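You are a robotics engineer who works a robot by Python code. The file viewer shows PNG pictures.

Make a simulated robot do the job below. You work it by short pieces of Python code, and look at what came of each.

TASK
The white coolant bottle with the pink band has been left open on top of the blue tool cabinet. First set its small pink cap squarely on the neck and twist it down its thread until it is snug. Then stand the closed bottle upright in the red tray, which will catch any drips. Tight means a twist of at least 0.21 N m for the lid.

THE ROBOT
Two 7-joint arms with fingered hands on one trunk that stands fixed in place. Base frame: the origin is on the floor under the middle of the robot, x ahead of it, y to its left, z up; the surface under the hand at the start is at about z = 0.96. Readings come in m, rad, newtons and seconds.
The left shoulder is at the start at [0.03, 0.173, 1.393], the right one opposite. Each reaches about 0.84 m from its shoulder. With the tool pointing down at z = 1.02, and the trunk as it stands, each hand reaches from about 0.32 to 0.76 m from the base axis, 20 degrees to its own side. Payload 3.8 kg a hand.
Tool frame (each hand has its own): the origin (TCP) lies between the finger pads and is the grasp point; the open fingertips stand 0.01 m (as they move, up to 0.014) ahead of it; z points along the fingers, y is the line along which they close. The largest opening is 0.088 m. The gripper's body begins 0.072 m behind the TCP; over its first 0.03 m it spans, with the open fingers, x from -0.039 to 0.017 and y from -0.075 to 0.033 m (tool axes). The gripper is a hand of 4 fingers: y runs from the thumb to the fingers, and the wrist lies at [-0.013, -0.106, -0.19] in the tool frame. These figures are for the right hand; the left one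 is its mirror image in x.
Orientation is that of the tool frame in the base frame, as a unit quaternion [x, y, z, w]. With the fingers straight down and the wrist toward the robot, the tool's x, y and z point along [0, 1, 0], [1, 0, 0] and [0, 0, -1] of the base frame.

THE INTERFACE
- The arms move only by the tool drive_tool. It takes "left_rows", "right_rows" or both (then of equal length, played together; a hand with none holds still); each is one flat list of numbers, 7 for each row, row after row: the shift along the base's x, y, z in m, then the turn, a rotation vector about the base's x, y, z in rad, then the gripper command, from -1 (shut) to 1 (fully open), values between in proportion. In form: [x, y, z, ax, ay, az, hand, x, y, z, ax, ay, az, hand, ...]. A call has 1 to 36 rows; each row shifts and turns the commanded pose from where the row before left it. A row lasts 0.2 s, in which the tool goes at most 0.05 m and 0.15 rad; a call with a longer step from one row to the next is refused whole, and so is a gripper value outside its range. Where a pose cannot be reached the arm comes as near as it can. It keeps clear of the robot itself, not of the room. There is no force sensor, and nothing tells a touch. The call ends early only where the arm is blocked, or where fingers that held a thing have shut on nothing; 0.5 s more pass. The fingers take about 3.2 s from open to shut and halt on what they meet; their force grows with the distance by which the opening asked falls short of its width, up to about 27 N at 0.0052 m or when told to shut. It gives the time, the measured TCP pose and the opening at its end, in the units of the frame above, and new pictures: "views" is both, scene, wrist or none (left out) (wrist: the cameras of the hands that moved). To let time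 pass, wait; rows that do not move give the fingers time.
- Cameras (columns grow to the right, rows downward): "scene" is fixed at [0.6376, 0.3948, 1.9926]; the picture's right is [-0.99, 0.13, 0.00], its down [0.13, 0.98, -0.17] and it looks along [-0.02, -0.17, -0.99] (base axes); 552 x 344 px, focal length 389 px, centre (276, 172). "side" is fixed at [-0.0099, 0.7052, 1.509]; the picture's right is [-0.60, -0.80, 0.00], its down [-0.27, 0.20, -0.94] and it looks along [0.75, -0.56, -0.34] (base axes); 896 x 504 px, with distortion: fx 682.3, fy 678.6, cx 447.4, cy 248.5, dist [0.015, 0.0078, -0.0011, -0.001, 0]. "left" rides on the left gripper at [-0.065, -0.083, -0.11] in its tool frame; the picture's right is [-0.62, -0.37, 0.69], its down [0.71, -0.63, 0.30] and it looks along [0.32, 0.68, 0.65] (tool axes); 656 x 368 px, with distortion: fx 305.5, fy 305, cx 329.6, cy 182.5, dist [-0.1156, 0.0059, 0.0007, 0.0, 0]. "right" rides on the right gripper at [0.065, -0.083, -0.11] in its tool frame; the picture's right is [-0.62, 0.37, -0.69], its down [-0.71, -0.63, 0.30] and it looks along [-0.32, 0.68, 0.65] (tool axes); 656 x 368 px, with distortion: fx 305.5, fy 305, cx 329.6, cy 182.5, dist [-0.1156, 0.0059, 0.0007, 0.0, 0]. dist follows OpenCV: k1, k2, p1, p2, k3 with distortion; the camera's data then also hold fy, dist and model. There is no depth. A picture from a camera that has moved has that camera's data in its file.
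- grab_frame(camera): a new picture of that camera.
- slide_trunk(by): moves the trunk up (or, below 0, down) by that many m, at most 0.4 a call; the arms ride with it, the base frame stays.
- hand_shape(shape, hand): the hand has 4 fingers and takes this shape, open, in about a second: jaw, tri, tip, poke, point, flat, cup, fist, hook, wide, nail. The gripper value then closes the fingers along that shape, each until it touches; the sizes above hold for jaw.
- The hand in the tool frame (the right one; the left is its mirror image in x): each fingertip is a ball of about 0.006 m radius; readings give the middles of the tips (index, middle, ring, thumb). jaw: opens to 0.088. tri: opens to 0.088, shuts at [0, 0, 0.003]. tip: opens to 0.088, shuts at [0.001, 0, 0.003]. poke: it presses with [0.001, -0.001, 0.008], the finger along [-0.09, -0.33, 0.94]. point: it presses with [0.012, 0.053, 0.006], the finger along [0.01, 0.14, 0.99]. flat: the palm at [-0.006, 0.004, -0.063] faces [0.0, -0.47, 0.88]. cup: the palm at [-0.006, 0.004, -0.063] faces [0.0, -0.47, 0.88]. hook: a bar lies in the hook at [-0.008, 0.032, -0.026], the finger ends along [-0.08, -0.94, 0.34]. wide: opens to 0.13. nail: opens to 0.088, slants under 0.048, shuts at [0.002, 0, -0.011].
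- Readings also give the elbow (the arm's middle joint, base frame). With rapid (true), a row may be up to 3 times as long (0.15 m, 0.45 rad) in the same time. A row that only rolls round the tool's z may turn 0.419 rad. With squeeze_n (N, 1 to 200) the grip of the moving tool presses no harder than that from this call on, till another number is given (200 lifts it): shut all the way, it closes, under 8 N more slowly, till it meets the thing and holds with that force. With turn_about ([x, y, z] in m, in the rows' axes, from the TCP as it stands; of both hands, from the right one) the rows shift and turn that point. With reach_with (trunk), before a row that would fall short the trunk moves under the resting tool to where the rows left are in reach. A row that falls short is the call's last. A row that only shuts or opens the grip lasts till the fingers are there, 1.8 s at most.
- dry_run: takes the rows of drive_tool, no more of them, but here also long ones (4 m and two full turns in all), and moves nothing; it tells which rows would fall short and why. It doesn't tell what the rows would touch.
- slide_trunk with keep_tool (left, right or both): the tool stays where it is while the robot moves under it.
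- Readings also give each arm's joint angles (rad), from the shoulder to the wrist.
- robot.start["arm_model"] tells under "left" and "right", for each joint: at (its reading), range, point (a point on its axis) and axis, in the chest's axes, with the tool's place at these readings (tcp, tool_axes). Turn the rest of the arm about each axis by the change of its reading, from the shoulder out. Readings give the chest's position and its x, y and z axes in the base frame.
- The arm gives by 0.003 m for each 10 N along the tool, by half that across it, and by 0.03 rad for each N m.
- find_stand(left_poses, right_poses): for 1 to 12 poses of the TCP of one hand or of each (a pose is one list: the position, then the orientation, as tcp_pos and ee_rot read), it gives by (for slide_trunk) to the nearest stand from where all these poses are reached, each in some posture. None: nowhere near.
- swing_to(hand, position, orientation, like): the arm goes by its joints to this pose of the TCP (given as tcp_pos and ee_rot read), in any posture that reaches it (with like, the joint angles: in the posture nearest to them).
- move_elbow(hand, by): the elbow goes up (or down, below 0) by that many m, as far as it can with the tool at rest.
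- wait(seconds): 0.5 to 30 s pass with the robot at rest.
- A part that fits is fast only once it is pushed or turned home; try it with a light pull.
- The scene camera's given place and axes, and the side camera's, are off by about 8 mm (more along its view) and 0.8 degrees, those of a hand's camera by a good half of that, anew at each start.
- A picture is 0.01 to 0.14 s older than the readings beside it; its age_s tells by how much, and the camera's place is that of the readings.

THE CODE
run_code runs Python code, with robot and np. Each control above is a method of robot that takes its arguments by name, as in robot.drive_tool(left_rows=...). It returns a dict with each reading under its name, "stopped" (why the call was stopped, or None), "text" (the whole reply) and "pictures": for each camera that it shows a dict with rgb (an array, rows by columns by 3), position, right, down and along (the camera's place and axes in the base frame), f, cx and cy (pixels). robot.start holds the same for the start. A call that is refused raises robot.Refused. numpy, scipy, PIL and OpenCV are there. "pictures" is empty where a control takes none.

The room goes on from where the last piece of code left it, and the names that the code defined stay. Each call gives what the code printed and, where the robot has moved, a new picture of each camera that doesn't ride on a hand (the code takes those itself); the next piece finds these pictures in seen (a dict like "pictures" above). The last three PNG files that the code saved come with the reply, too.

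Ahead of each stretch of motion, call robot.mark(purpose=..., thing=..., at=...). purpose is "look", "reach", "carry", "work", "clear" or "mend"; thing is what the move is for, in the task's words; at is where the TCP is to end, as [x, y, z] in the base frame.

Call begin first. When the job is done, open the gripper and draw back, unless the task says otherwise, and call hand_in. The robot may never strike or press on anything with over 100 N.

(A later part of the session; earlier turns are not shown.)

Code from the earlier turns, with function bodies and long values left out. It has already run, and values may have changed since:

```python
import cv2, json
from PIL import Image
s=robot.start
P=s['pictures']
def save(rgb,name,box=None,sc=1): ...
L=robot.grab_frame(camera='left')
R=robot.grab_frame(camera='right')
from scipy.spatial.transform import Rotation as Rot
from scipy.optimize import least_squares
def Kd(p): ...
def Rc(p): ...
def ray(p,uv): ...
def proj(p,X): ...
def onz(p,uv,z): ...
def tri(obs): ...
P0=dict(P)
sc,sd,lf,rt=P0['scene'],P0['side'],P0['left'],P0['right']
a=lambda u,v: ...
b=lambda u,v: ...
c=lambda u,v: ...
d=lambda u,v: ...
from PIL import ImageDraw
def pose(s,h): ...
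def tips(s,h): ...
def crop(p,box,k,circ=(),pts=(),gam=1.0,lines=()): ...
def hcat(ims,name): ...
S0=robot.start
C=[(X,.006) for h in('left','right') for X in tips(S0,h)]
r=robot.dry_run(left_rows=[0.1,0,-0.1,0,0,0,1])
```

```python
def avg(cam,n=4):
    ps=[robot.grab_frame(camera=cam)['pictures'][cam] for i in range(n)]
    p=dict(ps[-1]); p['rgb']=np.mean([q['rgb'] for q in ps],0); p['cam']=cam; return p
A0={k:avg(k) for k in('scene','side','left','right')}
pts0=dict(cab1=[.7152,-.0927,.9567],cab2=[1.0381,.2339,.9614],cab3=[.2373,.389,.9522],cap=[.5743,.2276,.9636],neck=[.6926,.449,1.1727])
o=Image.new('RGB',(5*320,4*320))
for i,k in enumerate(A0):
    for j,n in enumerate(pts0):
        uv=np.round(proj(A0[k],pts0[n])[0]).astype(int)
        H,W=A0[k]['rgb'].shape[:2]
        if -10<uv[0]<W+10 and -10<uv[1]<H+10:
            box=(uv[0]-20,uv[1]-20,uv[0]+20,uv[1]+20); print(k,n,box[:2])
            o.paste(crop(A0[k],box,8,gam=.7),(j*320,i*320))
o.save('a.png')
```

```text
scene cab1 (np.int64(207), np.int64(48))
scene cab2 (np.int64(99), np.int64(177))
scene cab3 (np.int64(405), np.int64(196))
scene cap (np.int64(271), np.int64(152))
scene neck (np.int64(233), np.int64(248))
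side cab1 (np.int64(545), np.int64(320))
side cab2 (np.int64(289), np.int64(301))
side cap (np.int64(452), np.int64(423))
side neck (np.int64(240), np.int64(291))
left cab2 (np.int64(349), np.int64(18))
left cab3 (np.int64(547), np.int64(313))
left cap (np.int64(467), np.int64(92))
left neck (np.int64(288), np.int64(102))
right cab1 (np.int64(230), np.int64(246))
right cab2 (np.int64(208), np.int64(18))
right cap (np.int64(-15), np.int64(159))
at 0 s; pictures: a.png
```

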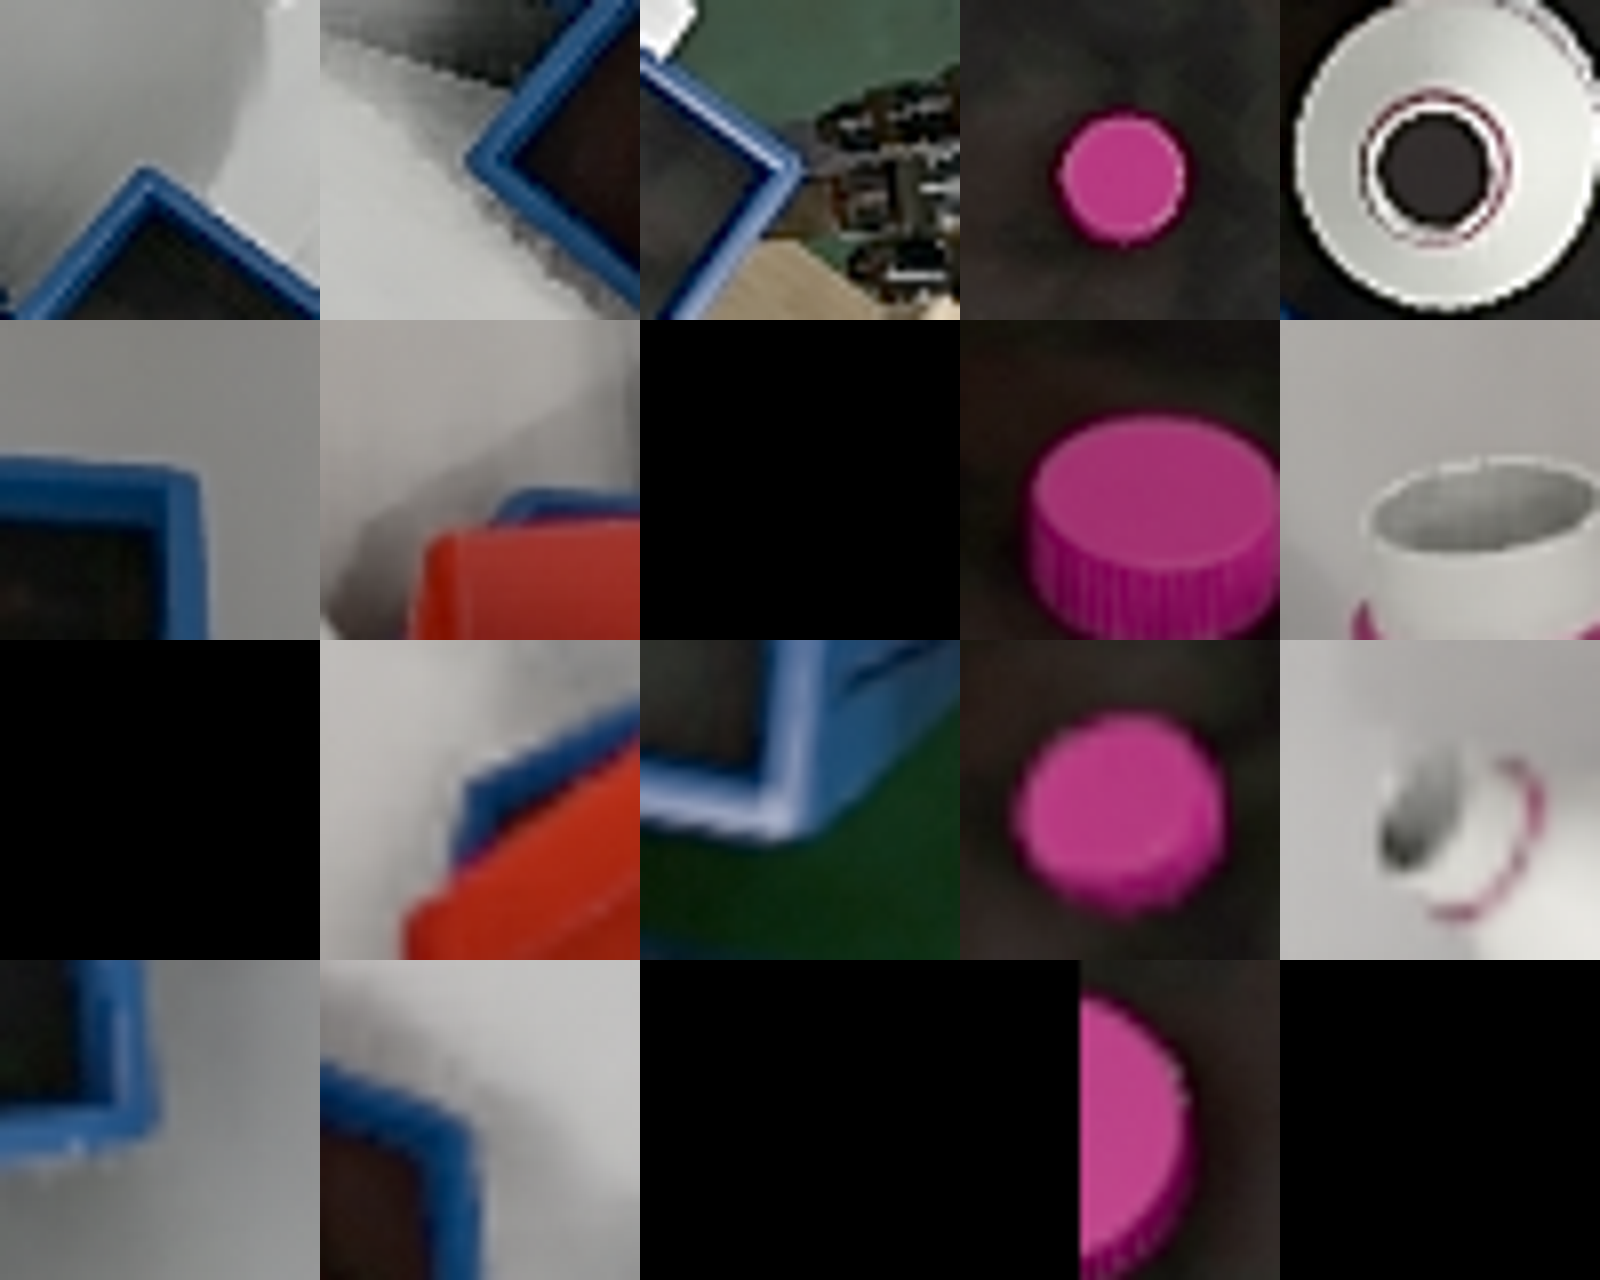

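```python
CAMS=['scene','side','left','right']
corr={k:np.zeros(6) for k in CAMS}
def fix(p,c=None):
    c=corr[p['cam']] if c is None else c
    Rm=Rc(p); U,_,Vt=np.linalg.svd(Rm); Rm=U@Vt
    q=dict(p); q['position']=np.array(p['position'])+Rm@c[:3]
    R2=Rm@Rot.from_rotvec(c[3:]).as_matrix(); q['right'],q['down'],q['along']=R2.T
    return q
def px(box,k,u,v): return np.array([box[0]+u/k-.5,box[1]+v/k-.5])
OBS=[]
def ob(p,what,uv,sig): OBS.append((p,what,np.array(uv,float),sig))
g=lambda x0,y0,u,v:px((x0,y0),8,u%320,v%320)
ob(A0['scene'],'cab1',g(207,48,147,166),.6);ob(A0['scene'],'cab2',g(99,177,465,161),.6);ob(A0['scene'],'cab3',g(405,196,806,165),.6)
ob(A0['scene'],'cap',g(271,152,1123,177),.3);ob(A0['scene'],'neck',g(233,248,1434,169),.3)
ob(A0['side'],'cab1',g(545,320,198,469),.8);ob(A0['side'],'cab2',g(289,301,512,487),1.0)
ob(A0['side'],'cap',g(452,423,1157,493),.3);ob(A0['side'],'neck',g(240,291,1485,507),.3)
ob(A0['left'],'cab2',g(349,18,465,783),.7);ob(A0['left'],'cab3',g(547,313,802,838),1.2)
ob(A0['left'],'cap',g(467,92,1112,799),.4);ob(A0['left'],'neck',g(288,102,1423,809),.5)
ob(A0['right'],'cab1',g(230,246,160,1135),.8);ob(A0['right'],'cab2',g(208,18,473,1122),.8)
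TL,TR=tips(S0,'left'),tips(S0,'right')
for X,uv in zip([TL[0],TL[1],TL[2],TL[3],TR[3]],[(360,484),(252,514),(143,508),(1006,742),(1256,190)]): ob(A0['side'],X,px((440,150),7,*uv),1.8)
for X,uv in zip([TR[0],TR[3]],[(165,400),(618,326)]): ob(A0['scene'],X,px((225,0),9,*uv),1.2)
for X,uv in zip(TL,[(256,166),(204,228),(138,280),(555,800)]): ob(A0['left'],X,px((250,130),4,*uv),2.5 if uv[1]<500 else 5)
for X,uv in zip(TR,[(1110-680,182),(1160-680,246),(1228-680,298),(820-680,815)]): ob(A0['right'],X,px((240,130),4,*uv),2.5 if uv[1]<500 else 5)
PTS={k:np.array(v) for k,v in pts0.items()}
EXTRA=[lambda X:[(X['cab1'][2]-X['cab2'][2])/.001,(X['cab1'][2]-X['cab3'][2])/.001,(X['cab2']-X['cab1'])@(X['cab3']-X['cab1'])/.001]]
def BA(verbose=True):
    names=list(PTS)
    def un(x): return {k:x[6*i:6*i+6] for i,k in enumerate(CAMS)},{n:x[24+3*i:27+3*i] for i,n in enumerate(names)}
    def f(x):
        c,X=un(x); r=[]
        for p,w,uv,sg in OBS: r+=list((proj(fix(p,c[p['cam']]),X[w] if isinstance(w,str) else (w(X) if callable(w) else w))[0]-uv)/sg)
        for k in CAMS:
            m=1 if k in('scene','side') else .55
            r+=list(c[k]/(m*np.array([.005,.005,.008,.009,.009,.009])))
        for e in EXTRA: r+=list(e(X))
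        return np.array(r)
    x0=np.concatenate([corr[k] for k in CAMS]+[PTS[n] for n in names])
    so=least_squares(f,x0,x_scale=.01); c,X=un(so.x); corr.update(c);PTS.update(X)
    sd_=np.sqrt(np.diag(np.linalg.inv(so.jac.T@so.jac))); cs,Xs=un(sd_)
    if verbose:
        for k in CAMS: print(k,c[k])
        for n in names: print(n,X[n],Xs[n])
        print('res',np.round(so.fun[:2*len(OBS)],1))
BA()
def ring(c,r,n=48): 
    t=np.linspace(0,2*np.pi,n+1); return np.array(c)+np.c_[r*np.cos(t),r*np.sin(t),0*t]
N=PTS['neck'];Cp=PTS['cap'];zt=Cp[2]-.017
Ls=[ring(N,.017),ring([N[0],N[1],zt+.004],.043),ring([N[0],N[1],1.08],.043),ring([N[0],N[1],1.10],.043),ring(N-[0,0,.018],.02),ring(Cp,.0205),ring(Cp-[0,0,.017],.0205)]
hcat([crop(fix(A0['side']),(220,295,330,504),6,lines=Ls),crop(fix(A0['side']),(450,425,505,475),12,lines=Ls)],'a.png')
crop(fix(A0['left']),(290,90,510,200),6,lines=Ls).save('b.png')
```

```text
scene [ 0.0057 -0.0004 -0.0033  0.0004  0.0089 -0.0009]
side [ 0.0002 -0.0054 -0.0037  0.001  -0.0036 -0.0004]
left [-0.0002  0.0008 -0.0011 -0.0058  0.0026  0.0034]
right [-0.0016 -0.0004 -0.0022  0.0029  0.0009  0.0017]
cab1 [ 0.7041 -0.084   0.9742] [0.0024 0.0025 0.0038]
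cab2 [1.0244 0.2368 0.9742] [0.0041 0.0019 0.0038]
cab3 [0.228  0.3912 0.9743] [0.0021 0.0019 0.004 ]
cap [0.5623 0.2343 0.9782] [0.0017 0.0013 0.0028]
neck [0.6815 0.4509 1.1802] [0.0019 0.0014 0.0017]
res [ 0.1  0.1 -0.3  0.2 -0.   0.5 -0.1 -0.4  0.3 -0.  -0.3 -0.   1.2  0.2
 -0.  -0.1 -0.3 -0.   0.   0.7  0.4 -0.2 -0.1  0.4  0.4 -0.5  0.2  0.3
  0.2 -0.6 -0.3 -0.2 -0.3 -0.1  0.3  0.2  0.9 -0.4 -0.3  0.6 -0.2  0.1
  0.2 -0.1 -0.5 -0.2 -0.3 -0.2 -0.1  0.2  0.1  0.5 -0.3  0.1 -0.1 -0.1
 -0.4  0.1 -0.2 -0. ]
at 0 s; pictures: a.png, b.png
```

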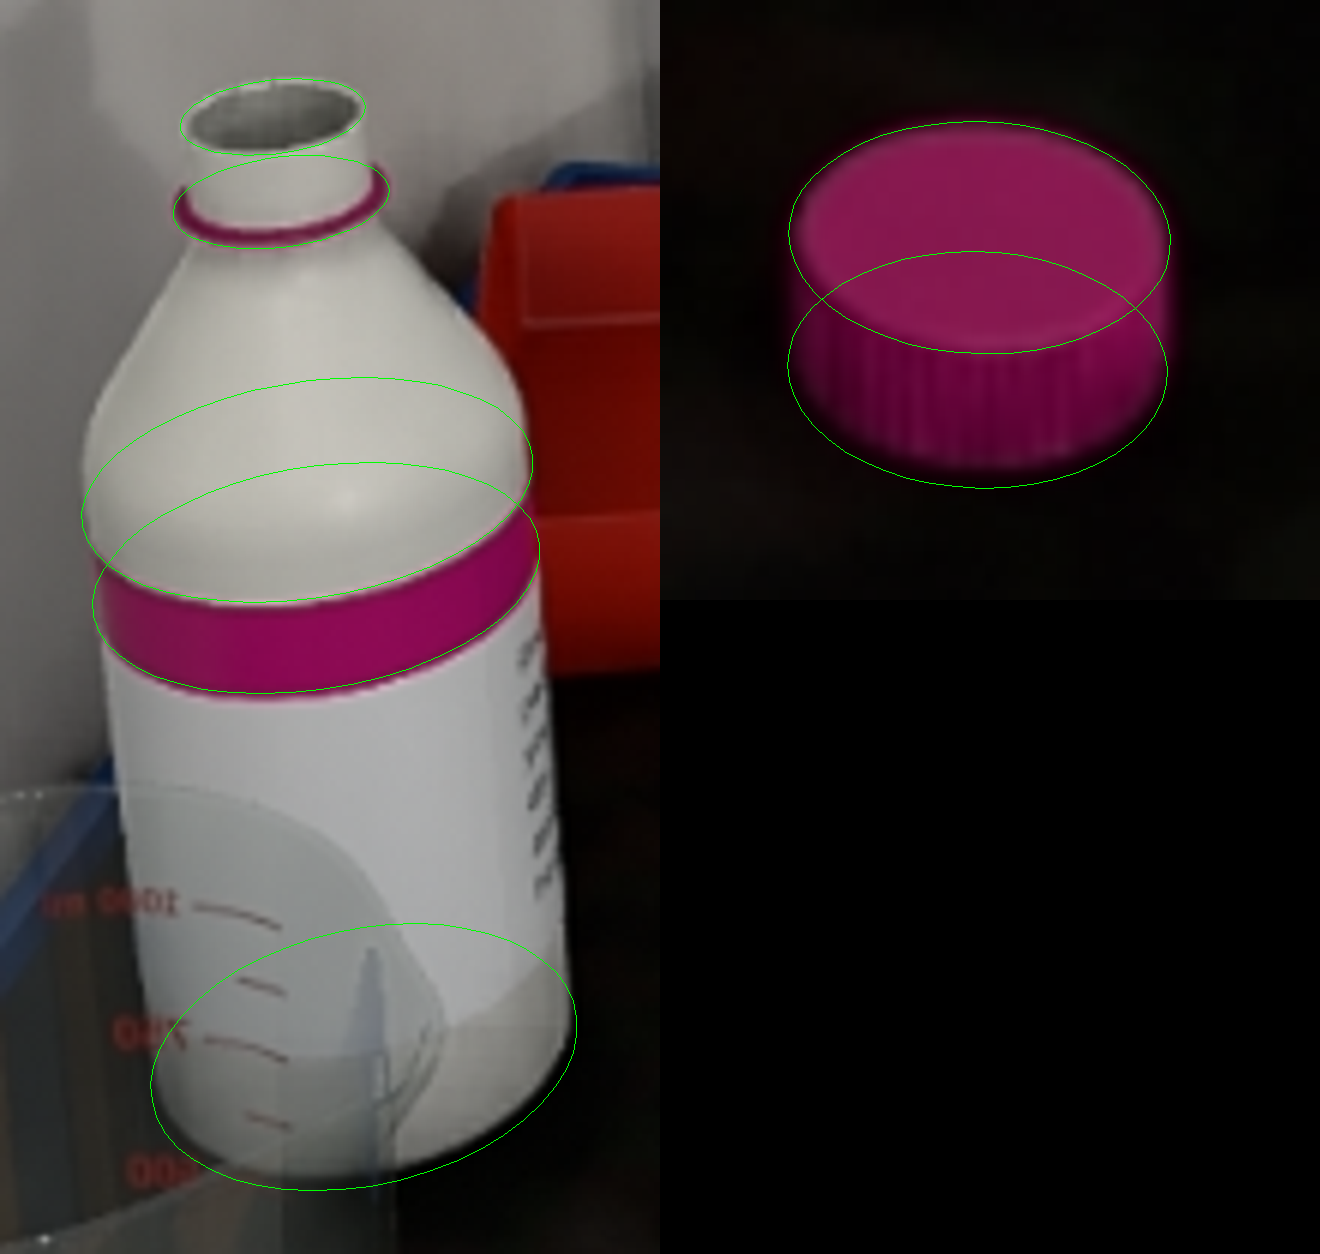

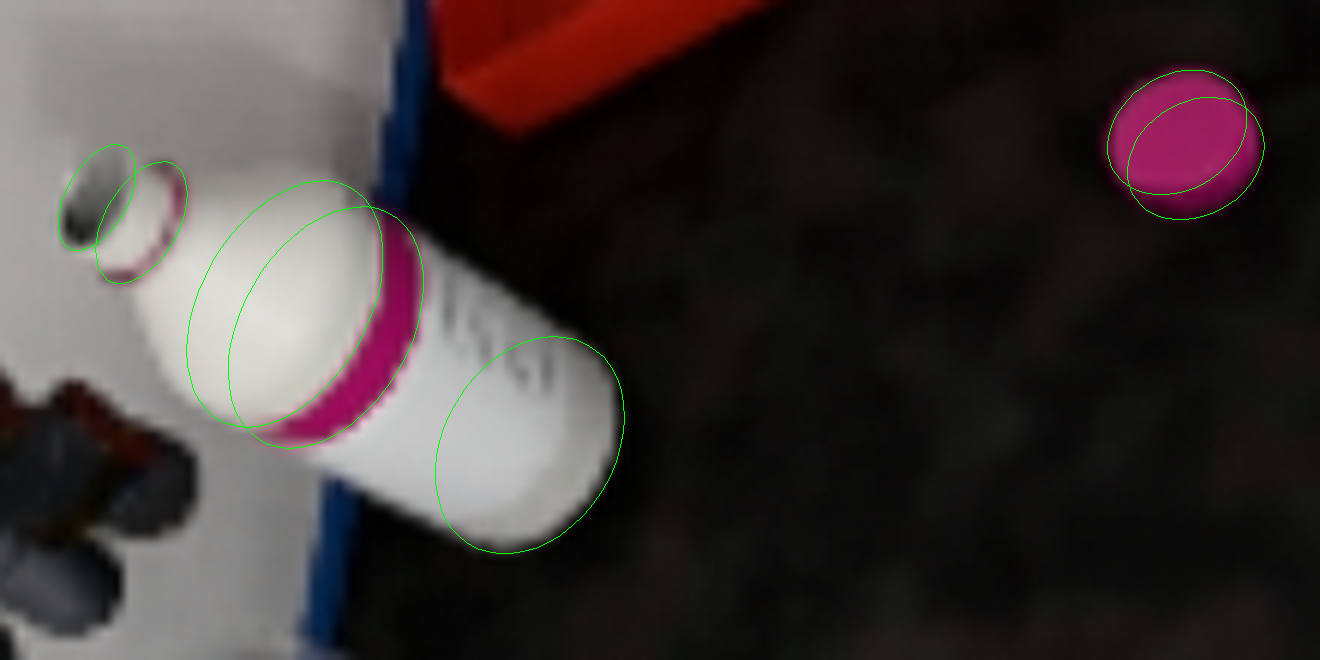

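```python
F={k:fix(A0[k]) for k in CAMS}
tr=[tri([(F['scene'],a(562,445)),(F['side'],b(1036,275))])[0],tri([(F['scene'],a(310,349)),(F['side'],b(997,122)),(F['right'],d(338,738))])[0],tri([(F['scene'],a(175,655)),(F['side'],b(609,144)),(F['right'],d(283,572))])[0],tri([(F['scene'],a(436,757)),(F['left'],c(546,154))])[0]]
print(np.array(tr),np.mean(tr,0))
print('jug',onz(F['scene'],a(857,995),.967),tri([(F['scene'],a(960,928)),(F['side'],b(580,560))]),[onz(F['scene'],a(*uv),1.11) for uv in [(775,1030),(990,1040),(880,1147),(880,922),(805,955)]])
for uv in [(665/2.5,215/2.5),(790/2.5,85/2.5)]: X=onz(F['scene'],uv,0.1);print('wall',X,X[0]-X[1])
X=tri([(F['scene'],(60,169)),(F['side'],(319,180))]);print(X)
AM=S0['arm_model']
def fk(h,q,zc):
    m=AM[h];Rm=np.eye(3);t=np.zeros(3);pts=[];ax=[]
    for i in range(7):
        p=np.array(m['point'][i]);x=np.array(m['axis'][i]);x/=np.linalg.norm(x)
        pts.append(Rm@p+t+[0,0,zc]);ax.append(Rm@x)
        Ri=Rot.from_rotvec(x*(q[i]-m['at'][i])).as_matrix()
        t=t+Rm@(p-Ri@p);Rm=Rm@Ri
    return Rm@np.array(m['tcp'])+t+[0,0,zc],Rm@np.array(m['tool_axes']).T,np.array(pts),np.array(ax)
def ik(h,q,p,Rm,zc,it=40):
    q=np.array(q,float);rg=np.array(AM[h]['range'])
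    for i in range(it):
        p0,R0,pts,ax=fk(h,q,zc)
        e=np.r_[p-p0,.3*Rot.from_matrix(Rm@R0.T).as_rotvec()]
        if np.linalg.norm(e)<1e-4:break
        J=np.vstack([np.cross(ax,p0-pts).T,.3*ax.T])
        q=np.clip(q+J.T@np.linalg.solve(J@J.T+1e-4*np.eye(6),e),rg[:,0],rg[:,1])
    return q,np.linalg.norm(e),pts
def Rside(hd):
    t=np.radians(hd);z=np.array([np.cos(t),np.sin(t),0]);x=np.array([0,0,-1.]);return np.c_[x,np.cross(z,x),z]
def Rdown(ps): return Rot.from_euler('z',ps,degrees=True).as_matrix()@np.array([[0,1,0],[1,0,0],[0,0,-1.]])
Q=lambda Rm:list(Rot.from_matrix(Rm).as_quat())
PZ=lambda p,Rm:[float(v) for v in list(p)+Q(Rm)]
B=np.array([N[0],N[1],1.085])
for hd in(15,25,35):
    print(hd,robot.find_stand(left_poses=[PZ(B+.01*Rside(hd)[:,2],Rside(hd))])['text'])
for hd in(-35,-25,-15):
  for x in(.80,.825):
    print('tray',hd,x,robot.find_stand(left_poses=[PZ([x,.235,1.087],Rside(hd)),PZ([x,.235,1.16],Rside(hd))])['text'])
for W in([.50,.23],[.47,.26]):
  for ps in (130,120,110,-30,-40,-50):
    print(W,ps,robot.find_stand(right_poses=[PZ(W+[1.18],Rdown(ps))])['text'])
```

```text
[[0.6901 0.1899 1.0109]
 [0.8444 0.1046 1.0073]
 [0.9462 0.293  1.0103]
 [0.7891 0.3741 1.0196]] [0.8174 0.2404 1.012 ]
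jug [0.547  0.5585 0.967 ] (array([0.4971, 0.5075, 1.1101]), [array([ 0.1, -0.2]), array([-0.6,  0.1])]) [array([0.6058, 0.5482, 1.11  ]), array([0.4902, 0.5686, 1.11  ]), array([0.5579, 0.6154, 1.11  ]), array([0.5406, 0.4992, 1.11  ]), array([0.5841, 0.5112, 1.11  ])]
wall [ 0.5674 -0.3723  0.1   ] 0.9397020713912074
wall [ 0.2707 -0.6257  0.1   ] 0.8963324070666014
(array([1.0328, 0.2056, 1.2304]), [array([ 0.3, -0.8]), array([-1.,  0.])])
15 by: -0.3
25 by: -0.3
35 by: -0.3
tray -35 0.8 by: -0.3
tray -35 0.825 by: -0.3
tray -25 0.8 by: -0.3
tray -25 0.825 by: -0.3
tray -15 0.8 by: -0.3
tray -15 0.825 by: -0.3
[0.5, 0.23] 130 by: None
[0.5, 0.23] 120 by: None
[0.5, 0.23] 110 by: None
[0.5, 0.23] -30 by: 0.0
[0.5, 0.23] -40 by: None
[0.5, 0.23] -50 by: None
[0.47, 0.26] 130 by: None
[0.47, 0.26] 120 by: None
[0.47, 0.26] 110 by: None
[0.47, 0.26] -30 by: 0.0
[0.47, 0.26] -40 by: None
[0.47, 0.26] -50 by: None
at 0 s; pictures: scene, side
```

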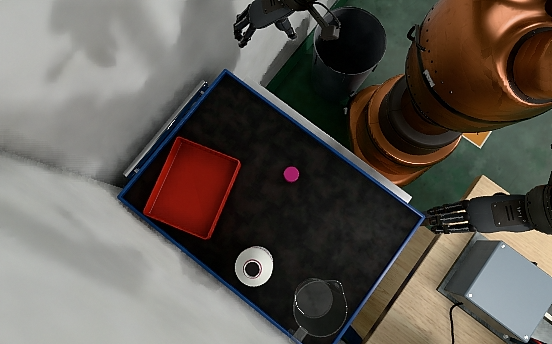

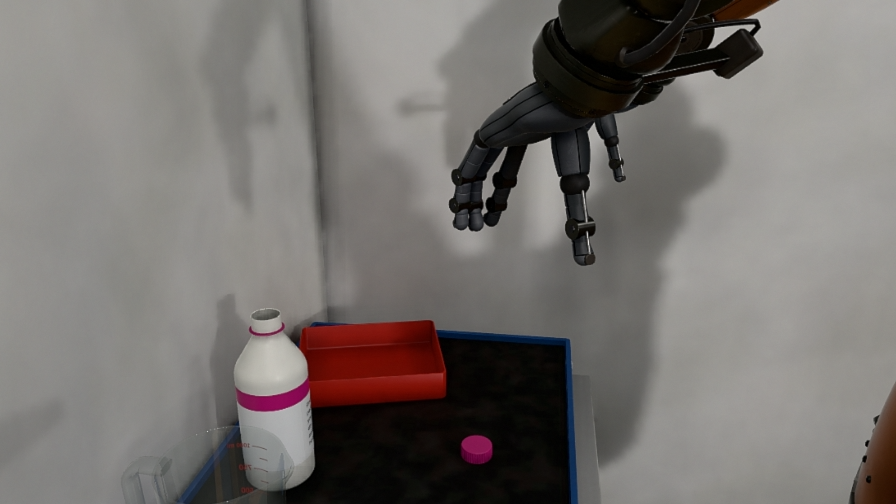

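```python
qL0=np.array(S0['left_joint angles']);qR0=np.array(S0['right_joint angles'])
_,_,pp,_=fk('right',qR0,1.393);print(pp,np.linalg.norm(pp[3]-pp[1]),np.linalg.norm(pp[5]-pp[3]))
for e in(.035,.2,.4,.6,.8):
    q=qR0.copy();q[3]=e;pp=fk('right',q,1.393)[2];print(e,np.linalg.norm(pp[5]-pp[1]))
def wd(h,p,Rm,zc):
    s=1 if h=='left' else -1
    return np.linalg.norm(np.array(p)+Rm@[.013*s,-.106,-.19]-[.03,.173*s,zc])
for zc in(1.30,1.25,1.2,1.15):
    print(zc,'grasp',[round(wd('left',B+.01*Rside(hd)[:,2],Rside(hd),zc),3) for hd in(15,25,35)],'tray',[round(wd('left',[.815,.235,1.087],Rside(hd),zc),3) for hd in(-35,-25,-15)],'cap',[round(wd('right',Cp,Rdown(ps),zc),3) for ps in(0,35,70,90)])
for W in([.50,.23],[.47,.24],[.54,.17]):
    print(W,[(ps,robot.find_stand(right_poses=[PZ(W+[1.18],Rdown(ps))])['by'],round(wd('right',W+[1.18],Rdown(ps),1.37),3),round(wd('right',W+[1.18],Rdown(ps),1.22),3)) for ps in(110,100,90,35,-10,-20,-30,-40)])
```

```text
[[ 0.0297 -0.1194  1.2447]
 [ 0.0297 -0.1736  1.3932]
 [ 0.0853 -0.1557  1.4703]
 [ 0.2411 -0.102   1.6287]
 [ 0.3324 -0.0633  1.6062]
 [ 0.4866  0.0067  1.4955]
 [ 0.5287  0.0066  1.4396]] 0.3244061640904187 0.29977119629926435
0.035 0.6212808292574207
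0.2 0.6241167095512394
0.4 0.6218715575971332
0.6 0.6134227192281213
0.8 0.598855027898866
1.3 grasp [np.float64(0.569), np.float64(0.589), np.float64(0.615)] tray [np.float64(0.618), np.float64(0.613), np.float64(0.617)] cap [np.float64(0.595), np.float64(0.579), np.float64(0.606), np.float64(0.637)]
1.25 grasp [np.float64(0.551), np.float64(0.572), np.float64(0.599)] tray [np.float64(0.601), np.float64(0.596), np.float64(0.6)] cap [np.float64(0.586), np.float64(0.57), np.float64(0.597), np.float64(0.628)]
1.2 grasp [np.float64(0.537), np.float64(0.558), np.float64(0.586)] tray [np.float64(0.588), np.float64(0.584), np.float64(0.588)] cap [np.float64(0.582), np.float64(0.565), np.float64(0.593), np.float64(0.624)]
1.15 grasp [np.float64(0.527), np.float64(0.549), np.float64(0.577)] tray [np.float64(0.58), np.float64(0.575), np.float64(0.579)] cap [np.float64(0.581), np.float64(0.564), np.float64(0.592), np.float64(0.623)]
[0.5, 0.23] [(110, None, np.float64(0.603), np.float64(0.621)), (100, 0.0, np.float64(0.585), np.float64(0.604)), (90, 0.0, np.float64(0.567), np.float64(0.587)), (35, 0.0, np.float64(0.512), np.float64(0.534)), (-10, 0.0, np.float64(0.547), np.float64(0.567)), (-20, 0.0, np.float64(0.562), np.float64(0.582)), (-30, 0.0, np.float64(0.58), np.float64(0.599)), (-40, None, np.float64(0.598), np.float64(0.616))]
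[0.47, 0.24] [(110, 0.0, np.float64(0.583), np.float64(0.602)), (100, 0.0, np.float64(0.565), np.float64(0.584)), (90, 0.0, np.float64(0.547), np.float64(0.567)), (35, 0.0, np.float64(0.497), np.float64(0.519)), (-10, 0.0, np.float64(0.535), np.float64(0.556)), (-20, 0.0, np.float64(0.551), np.float64(0.571)), (-30, 0.0, np.float64(0.569), np.float64(0.588)), (-40, 0.0, np.float64(0.587), np.float64(0.606))]
[0.54, 0.17] [(110, None, np.float64(0.611), np.float64(0.629)), (100, 0.0, np.float64(0.592), np.float64(0.611)), (90, 0.0, np.float64(0.574), np.float64(0.593)), (35, 0.0, np.float64(0.509), np.float64(0.531)), (-10, 0.0, np.float64(0.533), np.float64(0.554)), (-20, 0.0, np.float64(0.547), np.float64(0.567)), (-30, 0.0, np.float64(0.563), np.float64(0.583)), (-40, 0.0, np.float64(0.581), np.float64(0.6))]
at 0 s; pictures: scene, side
```

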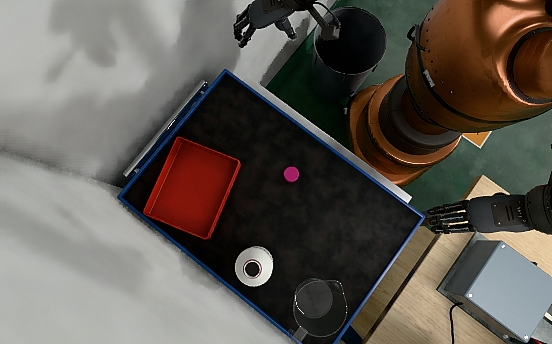

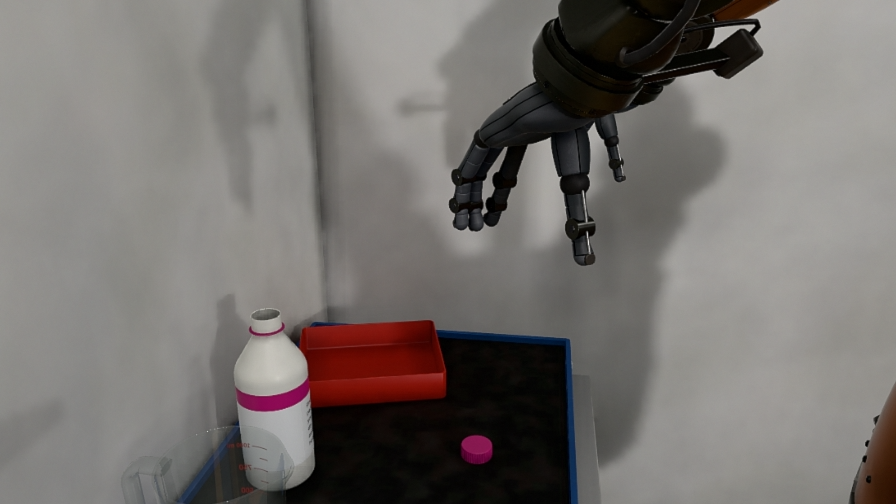

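```python
from scipy.spatial.transform import Slerp
def trace(h,q,wps,zc,n=15,show=True):
    p,Rm,_,_=fk(h,q,zc)
    for name,p1,R1 in wps:
        p1=np.array(p1,float);sl=Slerp([0,1],Rot.from_matrix([Rm,R1]));em=0
        for t in np.linspace(0,1,n+1)[1:]:
            q,e,pts=ik(h,q,p+(p1-p)*t,sl(t).as_matrix(),zc);em=max(em,e)
        if show:print(h,name,'err %.4f'%em,np.round(q,2),'elbow',np.round(pts[3],3),'wrist',np.round(pts[5],3))
        p,Rm=p1,R1
    return q
W=np.array([.485,.24])
for zc in(1.2,):
    trace('left',qL0,[('pre',B-.10*Rside(25)[:,2],Rside(25)),('grasp',B+.01*Rside(25)[:,2],Rside(25)),('work',[W[0],W[1],1.085],Rside(-35)),('abovetray',[.81,.235,1.16],Rside(-25)),('tray',[.81,.235,1.087],Rside(-25))],zc)
    trace('right',qR0,[('cap',Cp,Rdown(50)),('up',[.5,.1,1.2],Rdown(70)),('100',[*W,1.18],Rdown(98)),('35',[*W,1.18],Rdown(35)),('-30',[*W,1.18],Rdown(-25))],zc)
```

```text
left pre err 0.1353 [ 1.01  1.53  1.23  1.73  2.86  1.85 -3.  ] elbow [0.229 0.414 1.113] wrist [0.463 0.232 1.072]
left grasp err 0.0170 [ 0.8   1.59  1.32  1.15  2.86  1.48 -3.  ] elbow [0.278 0.363 1.114] wrist [0.563 0.279 1.072]
left work err 0.0125 [ 1.48  1.32  1.07  2.42  2.59  1.06 -2.88] elbow [0.09  0.489 1.153] wrist [0.269 0.262 1.072]
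left abovetray err 0.0353 [ 0.6   1.47  1.26  1.09  2.86  0.7  -3.  ] elbow [0.314 0.327 1.169] wrist [0.593 0.219 1.147]
left tray err 0.0308 [ 0.62  1.63  1.29  0.99  2.76  0.66 -2.93] elbow [0.312 0.312 1.12 ] wrist [0.593 0.219 1.074]
right cap err 0.0000 [-0.41  1.33  0.29  1.05 -0.75  0.42  0.11] elbow [ 0.321 -0.06   1.287] wrist [0.504 0.145 1.168]
right up err 0.0000 [ 0.01  0.78  0.77  1.44 -0.54  0.82 -0.42] elbow [ 0.274 -0.225  1.408] wrist [ 0.476 -0.004  1.39 ]
right 100 err 0.0000 [-0.34  1.22  0.86  0.81 -0.56  1.19 -0.84] elbow [ 0.314 -0.084  1.328] wrist [0.512 0.137 1.37 ]
right 35 err 0.0000 [-0.66  0.88  0.22  1.3  -0.8   0.7   0.62] elbow [ 0.238 -0.073  1.427] wrist [0.406 0.169 1.37 ]
right -30 err 0.0000 [-0.99  1.16 -0.14  0.84 -0.74  1.34  1.5 ] elbow [0.204 0.033 1.379] wrist [0.384 0.273 1.37 ]
at 0 s; pictures: none, as the robot has not moved
```

```python
from scipy.interpolate import CubicSpline, PchipInterpolator
S=S0
def upd(r,show=True):
    global S
    S=r
    if show:
        print('t',r['time'],'stopped',r['stopped'],'chest',r.get('chest position'))
        for h in('left','right'): print(' ',h,r[h+'_tcp_pos'],r[h+'_ee_rot'],'gap',r[h+'_finger_gap'],'q',r[h+'_joint angles'],'el',r[h+'_elbow'])
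    return r
def path(h,wps,g0,ease=True,start=None):
    # wps: (row index, position, rotation, grip)
    p,Rm=start if start else pose(S,h)
    T=np.array([0]+[w[0] for w in wps],float);n=int(T[-1])
    Pp=np.array([p]+[w[1] for w in wps],float);G=[g0]+[w[3] for w in wps]
    sl=Slerp(T,Rot.from_matrix([Rm]+[w[2] for w in wps]));sp=PchipInterpolator(T,Pp)
    u=np.linspace(0,1,n+1)
    if ease:u=.35*u+.65*(3*u**2-2*u**3)
    t=np.clip(u*n,0,n);X=sp(t);Rs=sl(t);gg=np.interp(t,T,G)
    rows=np.array([np.r_[X[i+1]-X[i],(Rs[i+1]*Rs[i].inv()).as_rotvec(),gg[i+1]] for i in range(n)])
    assert np.linalg.norm(rows[:,:3],axis=1).max()<=.05 and np.linalg.norm(rows[:,3:6],axis=1).max()<=.15,(np.linalg.norm(rows[:,:3],axis=1).max(),np.linalg.norm(rows[:,3:6],axis=1).max())
    return rows
fl=lambda r:[float(v) for v in np.ravel(r)]
gv=lambda w,m=.088:2*w/m-1
tgt=np.array([Cp[0],Cp[1],1.02])
robot.mark(purpose='reach',thing='pink cap',at=[float(Cp[0]),float(Cp[1]),.975])
upd(robot.hand_shape(shape='tri',hand='right'),False);print(S['right_fingertips'])
upd(robot.slide_trunk(by=-.19))
rows=path('right',[(7,[.568,.19,1.065],Rdown(42),gv(.072)),(12,tgt,Rdown(55),gv(.066))],1)
dr=robot.dry_run(right_rows=fl(rows));print(dr['text'])
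if 'every row is in reach' in dr['text']:
    upd(robot.drive_tool(right_rows=fl(rows)));print(S['right_fingertips'])
    S1=S;A1={k:avg(k) for k in CAMS}
    C=[(X,.006) for X in tips(S,'right')]
    Ls=[ring(Cp,.0203),ring(Cp-[0,0,.0155],.0203)]
    crop(fix(A1['right']),(100,100,450,368),4,C,lines=Ls,gam=.6).save('a.png')
    crop(fix(A1['side']),(400,330,560,480),7,C,lines=Ls,gam=.6).save('b.png')
    crop(fix(A1['left']),(0,0,656,368),2,C,lines=Ls,gam=.6).save('c.png')
```

```text
[[0.0066, 0.0492, 0.0014], [-0.0072, 0.0496, 0.0031], [-0.0207, -0.0056, -0.0427], [0.0008, -0.0497, 0.001]]
t 3.8 stopped None chest [-0.0003, 0.0005, 1.204]
  left [0.3161, 0.3906, 1.1741] [0.708, 0.707, 0.0, 0.0] gap 0.0878 q [0.562, -0.246, -0.14, 2.246, 0.344, 0.464, -1.082] el [-0.0109, 0.2641, 1.5141]
  right [0.5942, 0.0204, 1.1148] [0.706, 0.708, -0.001, 0.0] gap 0.0864 q [-0.658, 0.817, -0.365, 1.501, -0.665, 0.464, 0.892] el [0.2432, -0.1026, 1.4406]
every row is in reach
right fingertips at the last pose, as now bent (base frame): [[0.583, 0.278, 1.019], [0.595, 0.271, 1.018], [0.575, 0.217, 1.067], [0.532, 0.193, 1.02]]
t 6.6 stopped None chest [-0.0001, 0.0005, 1.2038]
  left [0.3176, 0.3908, 1.1735] [0.708, 0.707, 0.0, 0.0] gap 0.0878 q [0.56, -0.244, -0.141, 2.246, 0.347, 0.461, -1.087] el [-0.0071, 0.2648, 1.5129]
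  right [0.5614, 0.2348, 1.0204] [0.301, 0.954, -0.001, 0.0] gap 0.0653 q [-0.391, 1.279, 0.351, 1.033, -0.658, 0.517, -0.072] el [0.3193, -0.069, 1.3043]
[[0.0076, 0.0373, 0.0044], [-0.007, 0.0389, 0.0028], [-0.0208, -0.0053, -0.0469], [-0.0003, -0.0396, 0.0015]]
at 7 s; pictures: scene, side, a.png, b.png, c.png
```

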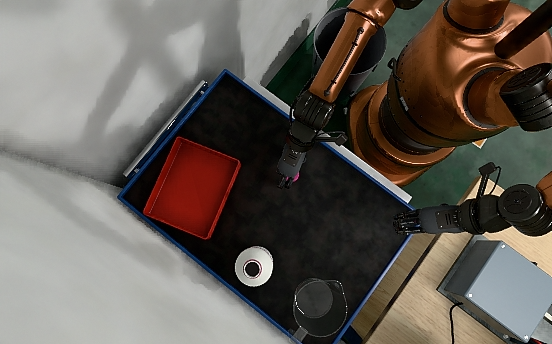

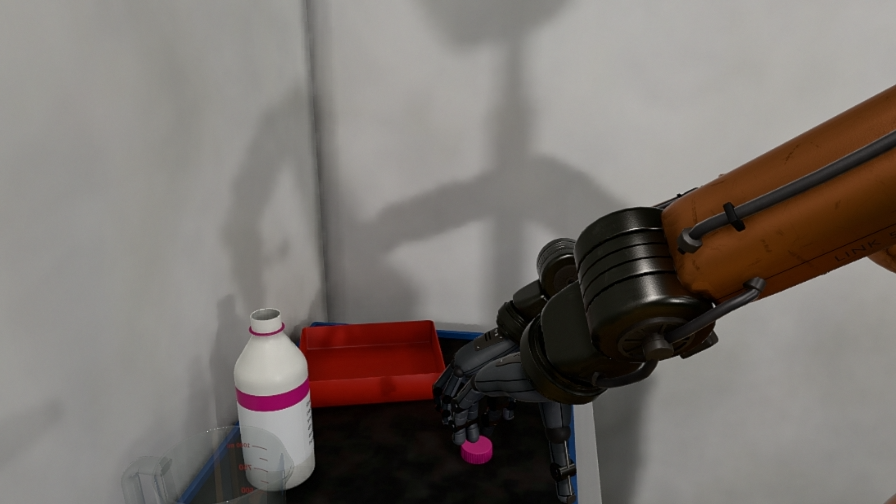

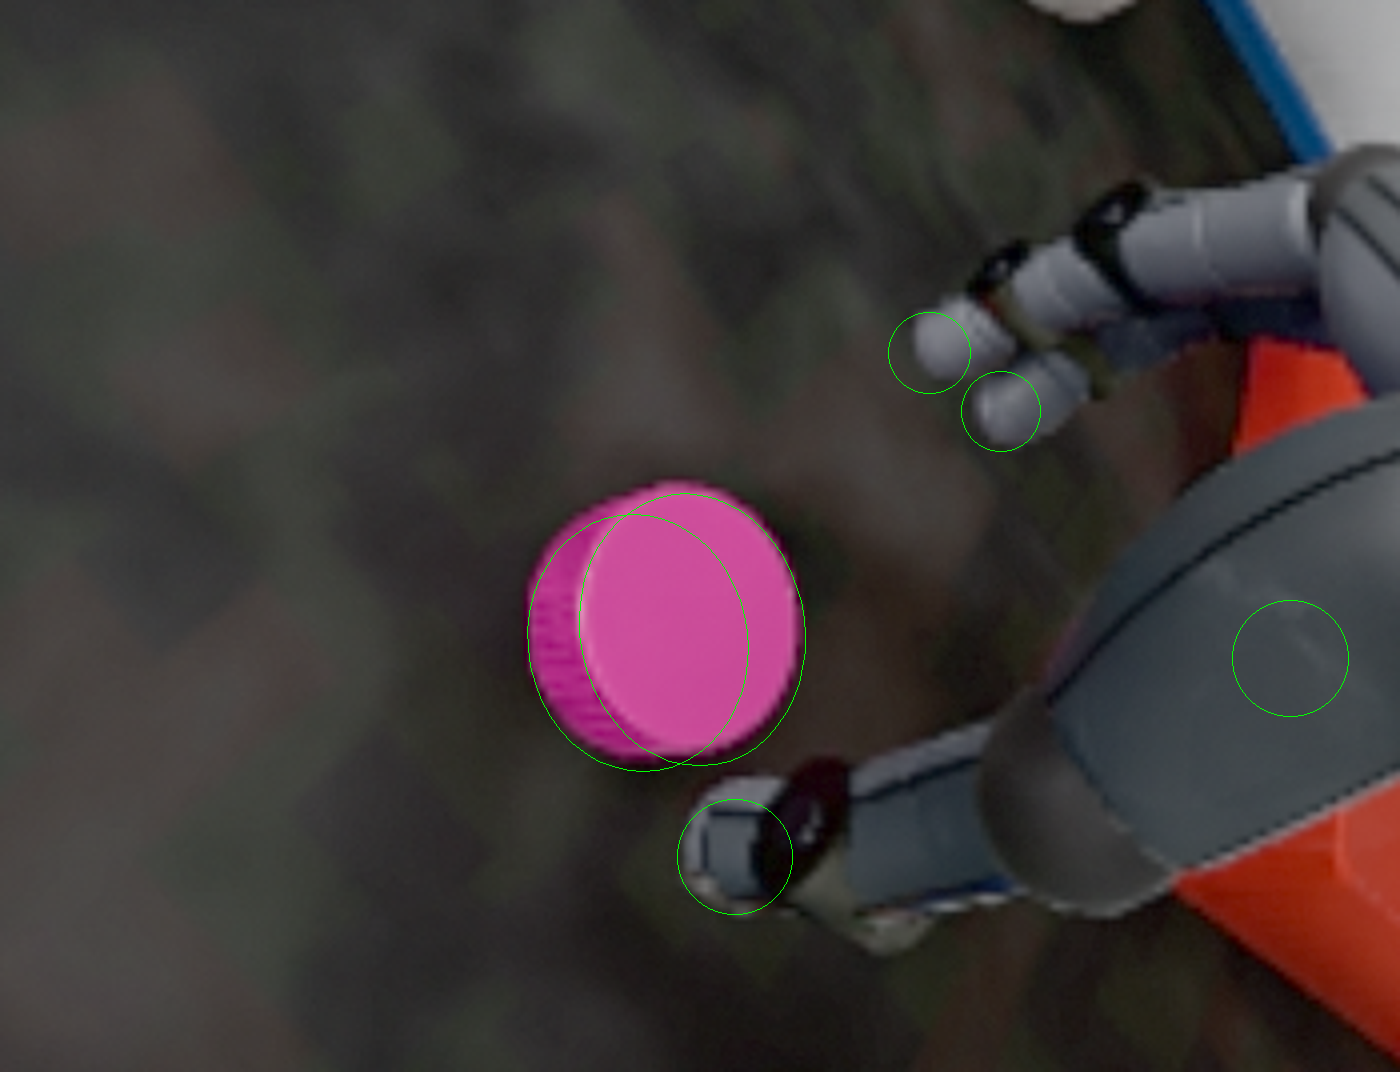

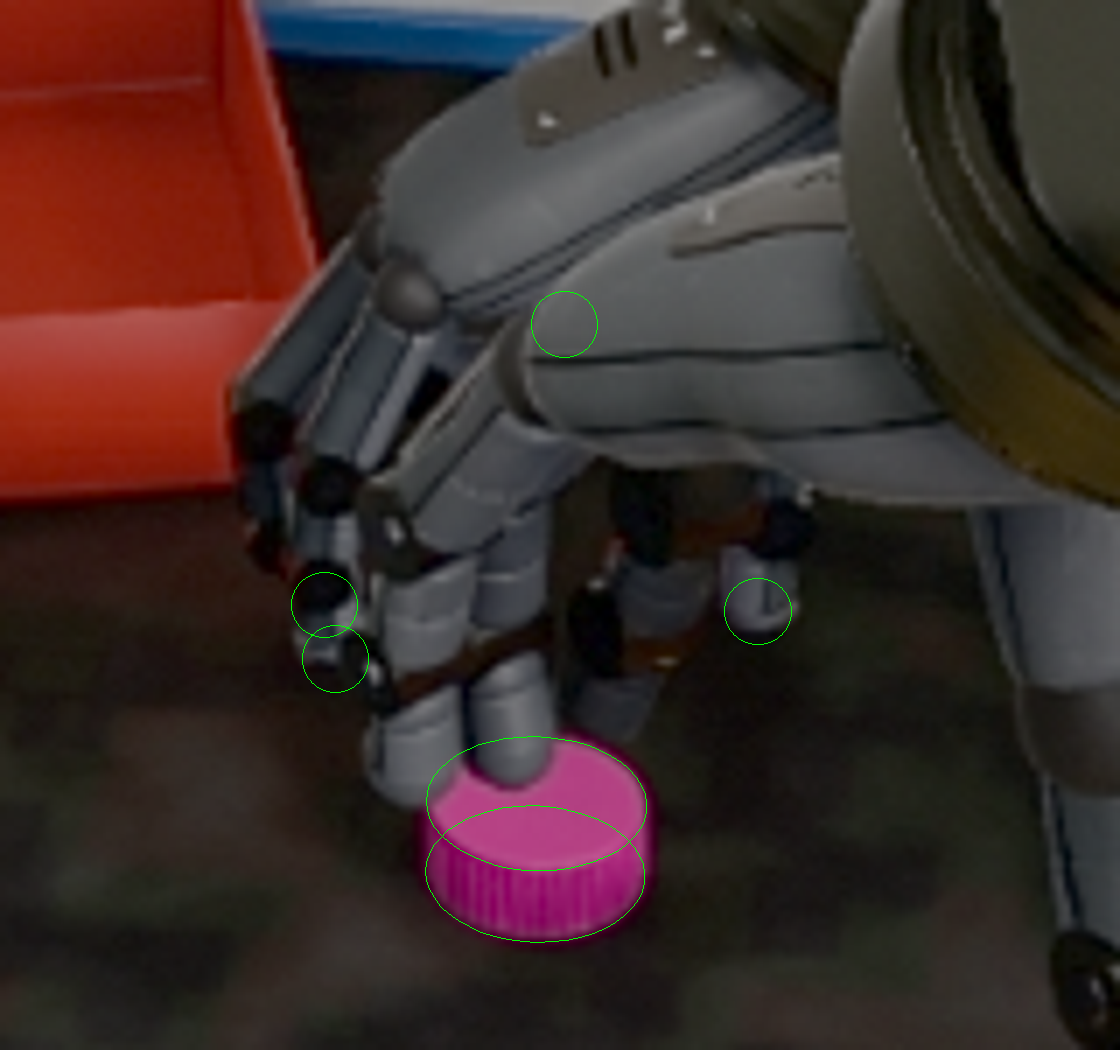

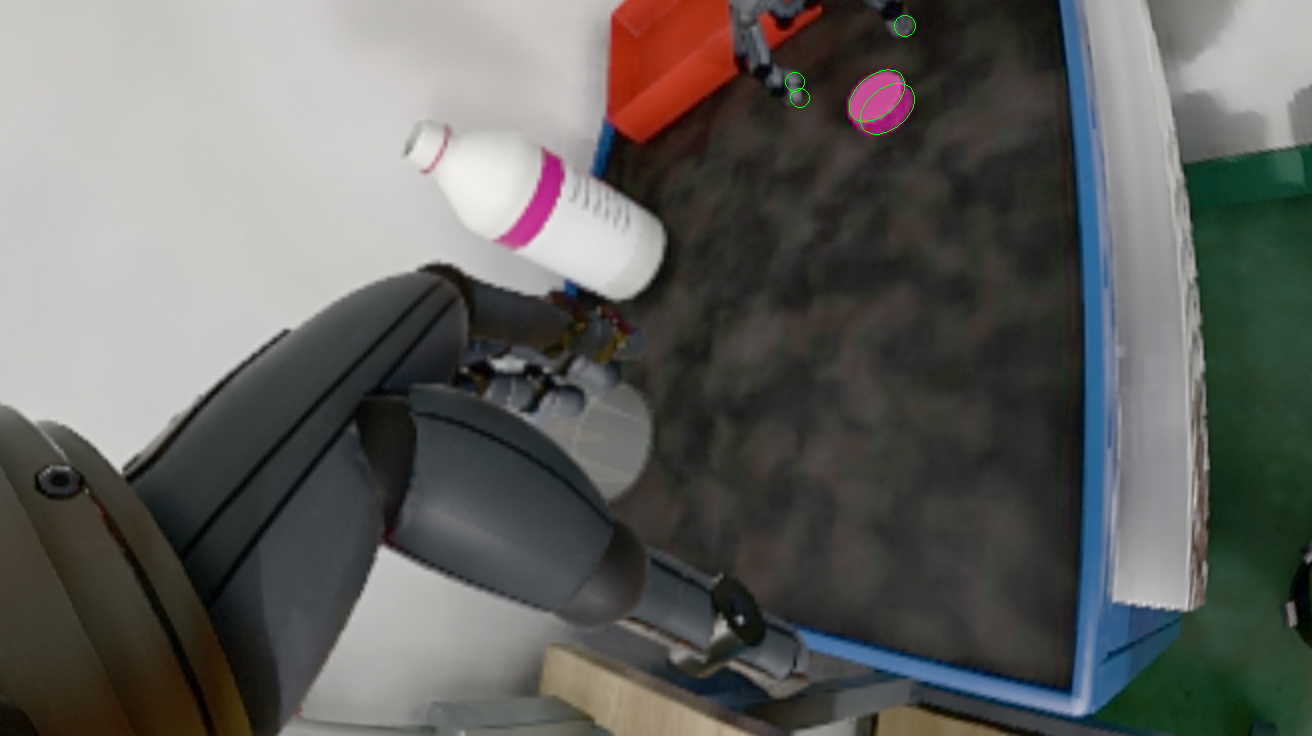

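```python
ob(A1['right'],'cap',proj(fix(A1['right']),Cp)[0]+np.array([-7.5,-11.5])/4,1.2)
T1=tips(S1,'right')
for X,uv in zip([T1[0],T1[1],T1[3]],[(946,345),(1007,412),(740,840)]): ob(A1['right'],X,px((100,100),4,*uv),2.5 if uv[1]<500 else 5)
ob(A1['side'],T1[3],px((400,330),7,760,602),1.2)
T1l=tips(S1,'left')
ob(A1['side'],T1l[1],px((400,330),7,511,742),1.5);ob(A1['side'],T1l[2],px((400,330),7,412,761),1.5)
Ls=[ring(N,.017),ring(N-[0,0,.018],.02),ring(Cp,.0203),ring(Cp-[0,0,.0155],.0203)]
hcat([crop(fix(A1['left']),(190,45,240,95),10,lines=Ls,gam=.8),crop(fix(A1['left']),(380,0,470,75),10,C,lines=Ls,gam=.6)],'a.png')
BA()
```

```text
scene [ 0.0052 -0.0008 -0.0044 -0.0009  0.0099 -0.0008]
side [-0.0003 -0.0064 -0.0056 -0.0011 -0.0034  0.0005]
left [-0.0002  0.0007 -0.0015 -0.008   0.002   0.0053]
right [-0.0018  0.0001 -0.0025  0.003  -0.0002  0.0011]
cab1 [ 0.7039 -0.0841  0.9723] [0.0019 0.0018 0.0025]
cab2 [1.0251 0.2377 0.9722] [0.0031 0.0016 0.0025]
cab3 [0.2265 0.3924 0.9724] [0.0017 0.0016 0.0027]
cap [0.5616 0.2353 0.9771] [0.0011 0.0007 0.0015]
neck [0.6814 0.4519 1.1798] [0.0015 0.001  0.0011]
res [ 0.1 -0.  -0.3  0.3 -0.2  0.5  0.2 -0.2  0.2 -0.1 -0.3 -0.2  1.1  0.2
  0.   0.  -0.2  0.   0.   0.5  0.5 -0.  -0.1  0.6  0.2 -0.4 -0.   0.2
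  0.2 -0.6 -0.1 -0.3 -0.1 -0.1  0.6  0.2  0.9 -0.4 -0.4  0.2 -0.3 -0.1
  0.  -0.2 -0.5 -0.3 -0.2 -0.4 -0.  -0.   0.1  0.3  0.  -0.2  0.2 -0.4
 -0.1 -0.2  0.  -0.3  0.5  0.3 -1.3  0.5 -0.3 -0.4 -0.1  0.6 -0.   0.2
 -0.9 -0.2 -0.1 -0. ]
at 7 s; pictures: a.png
```

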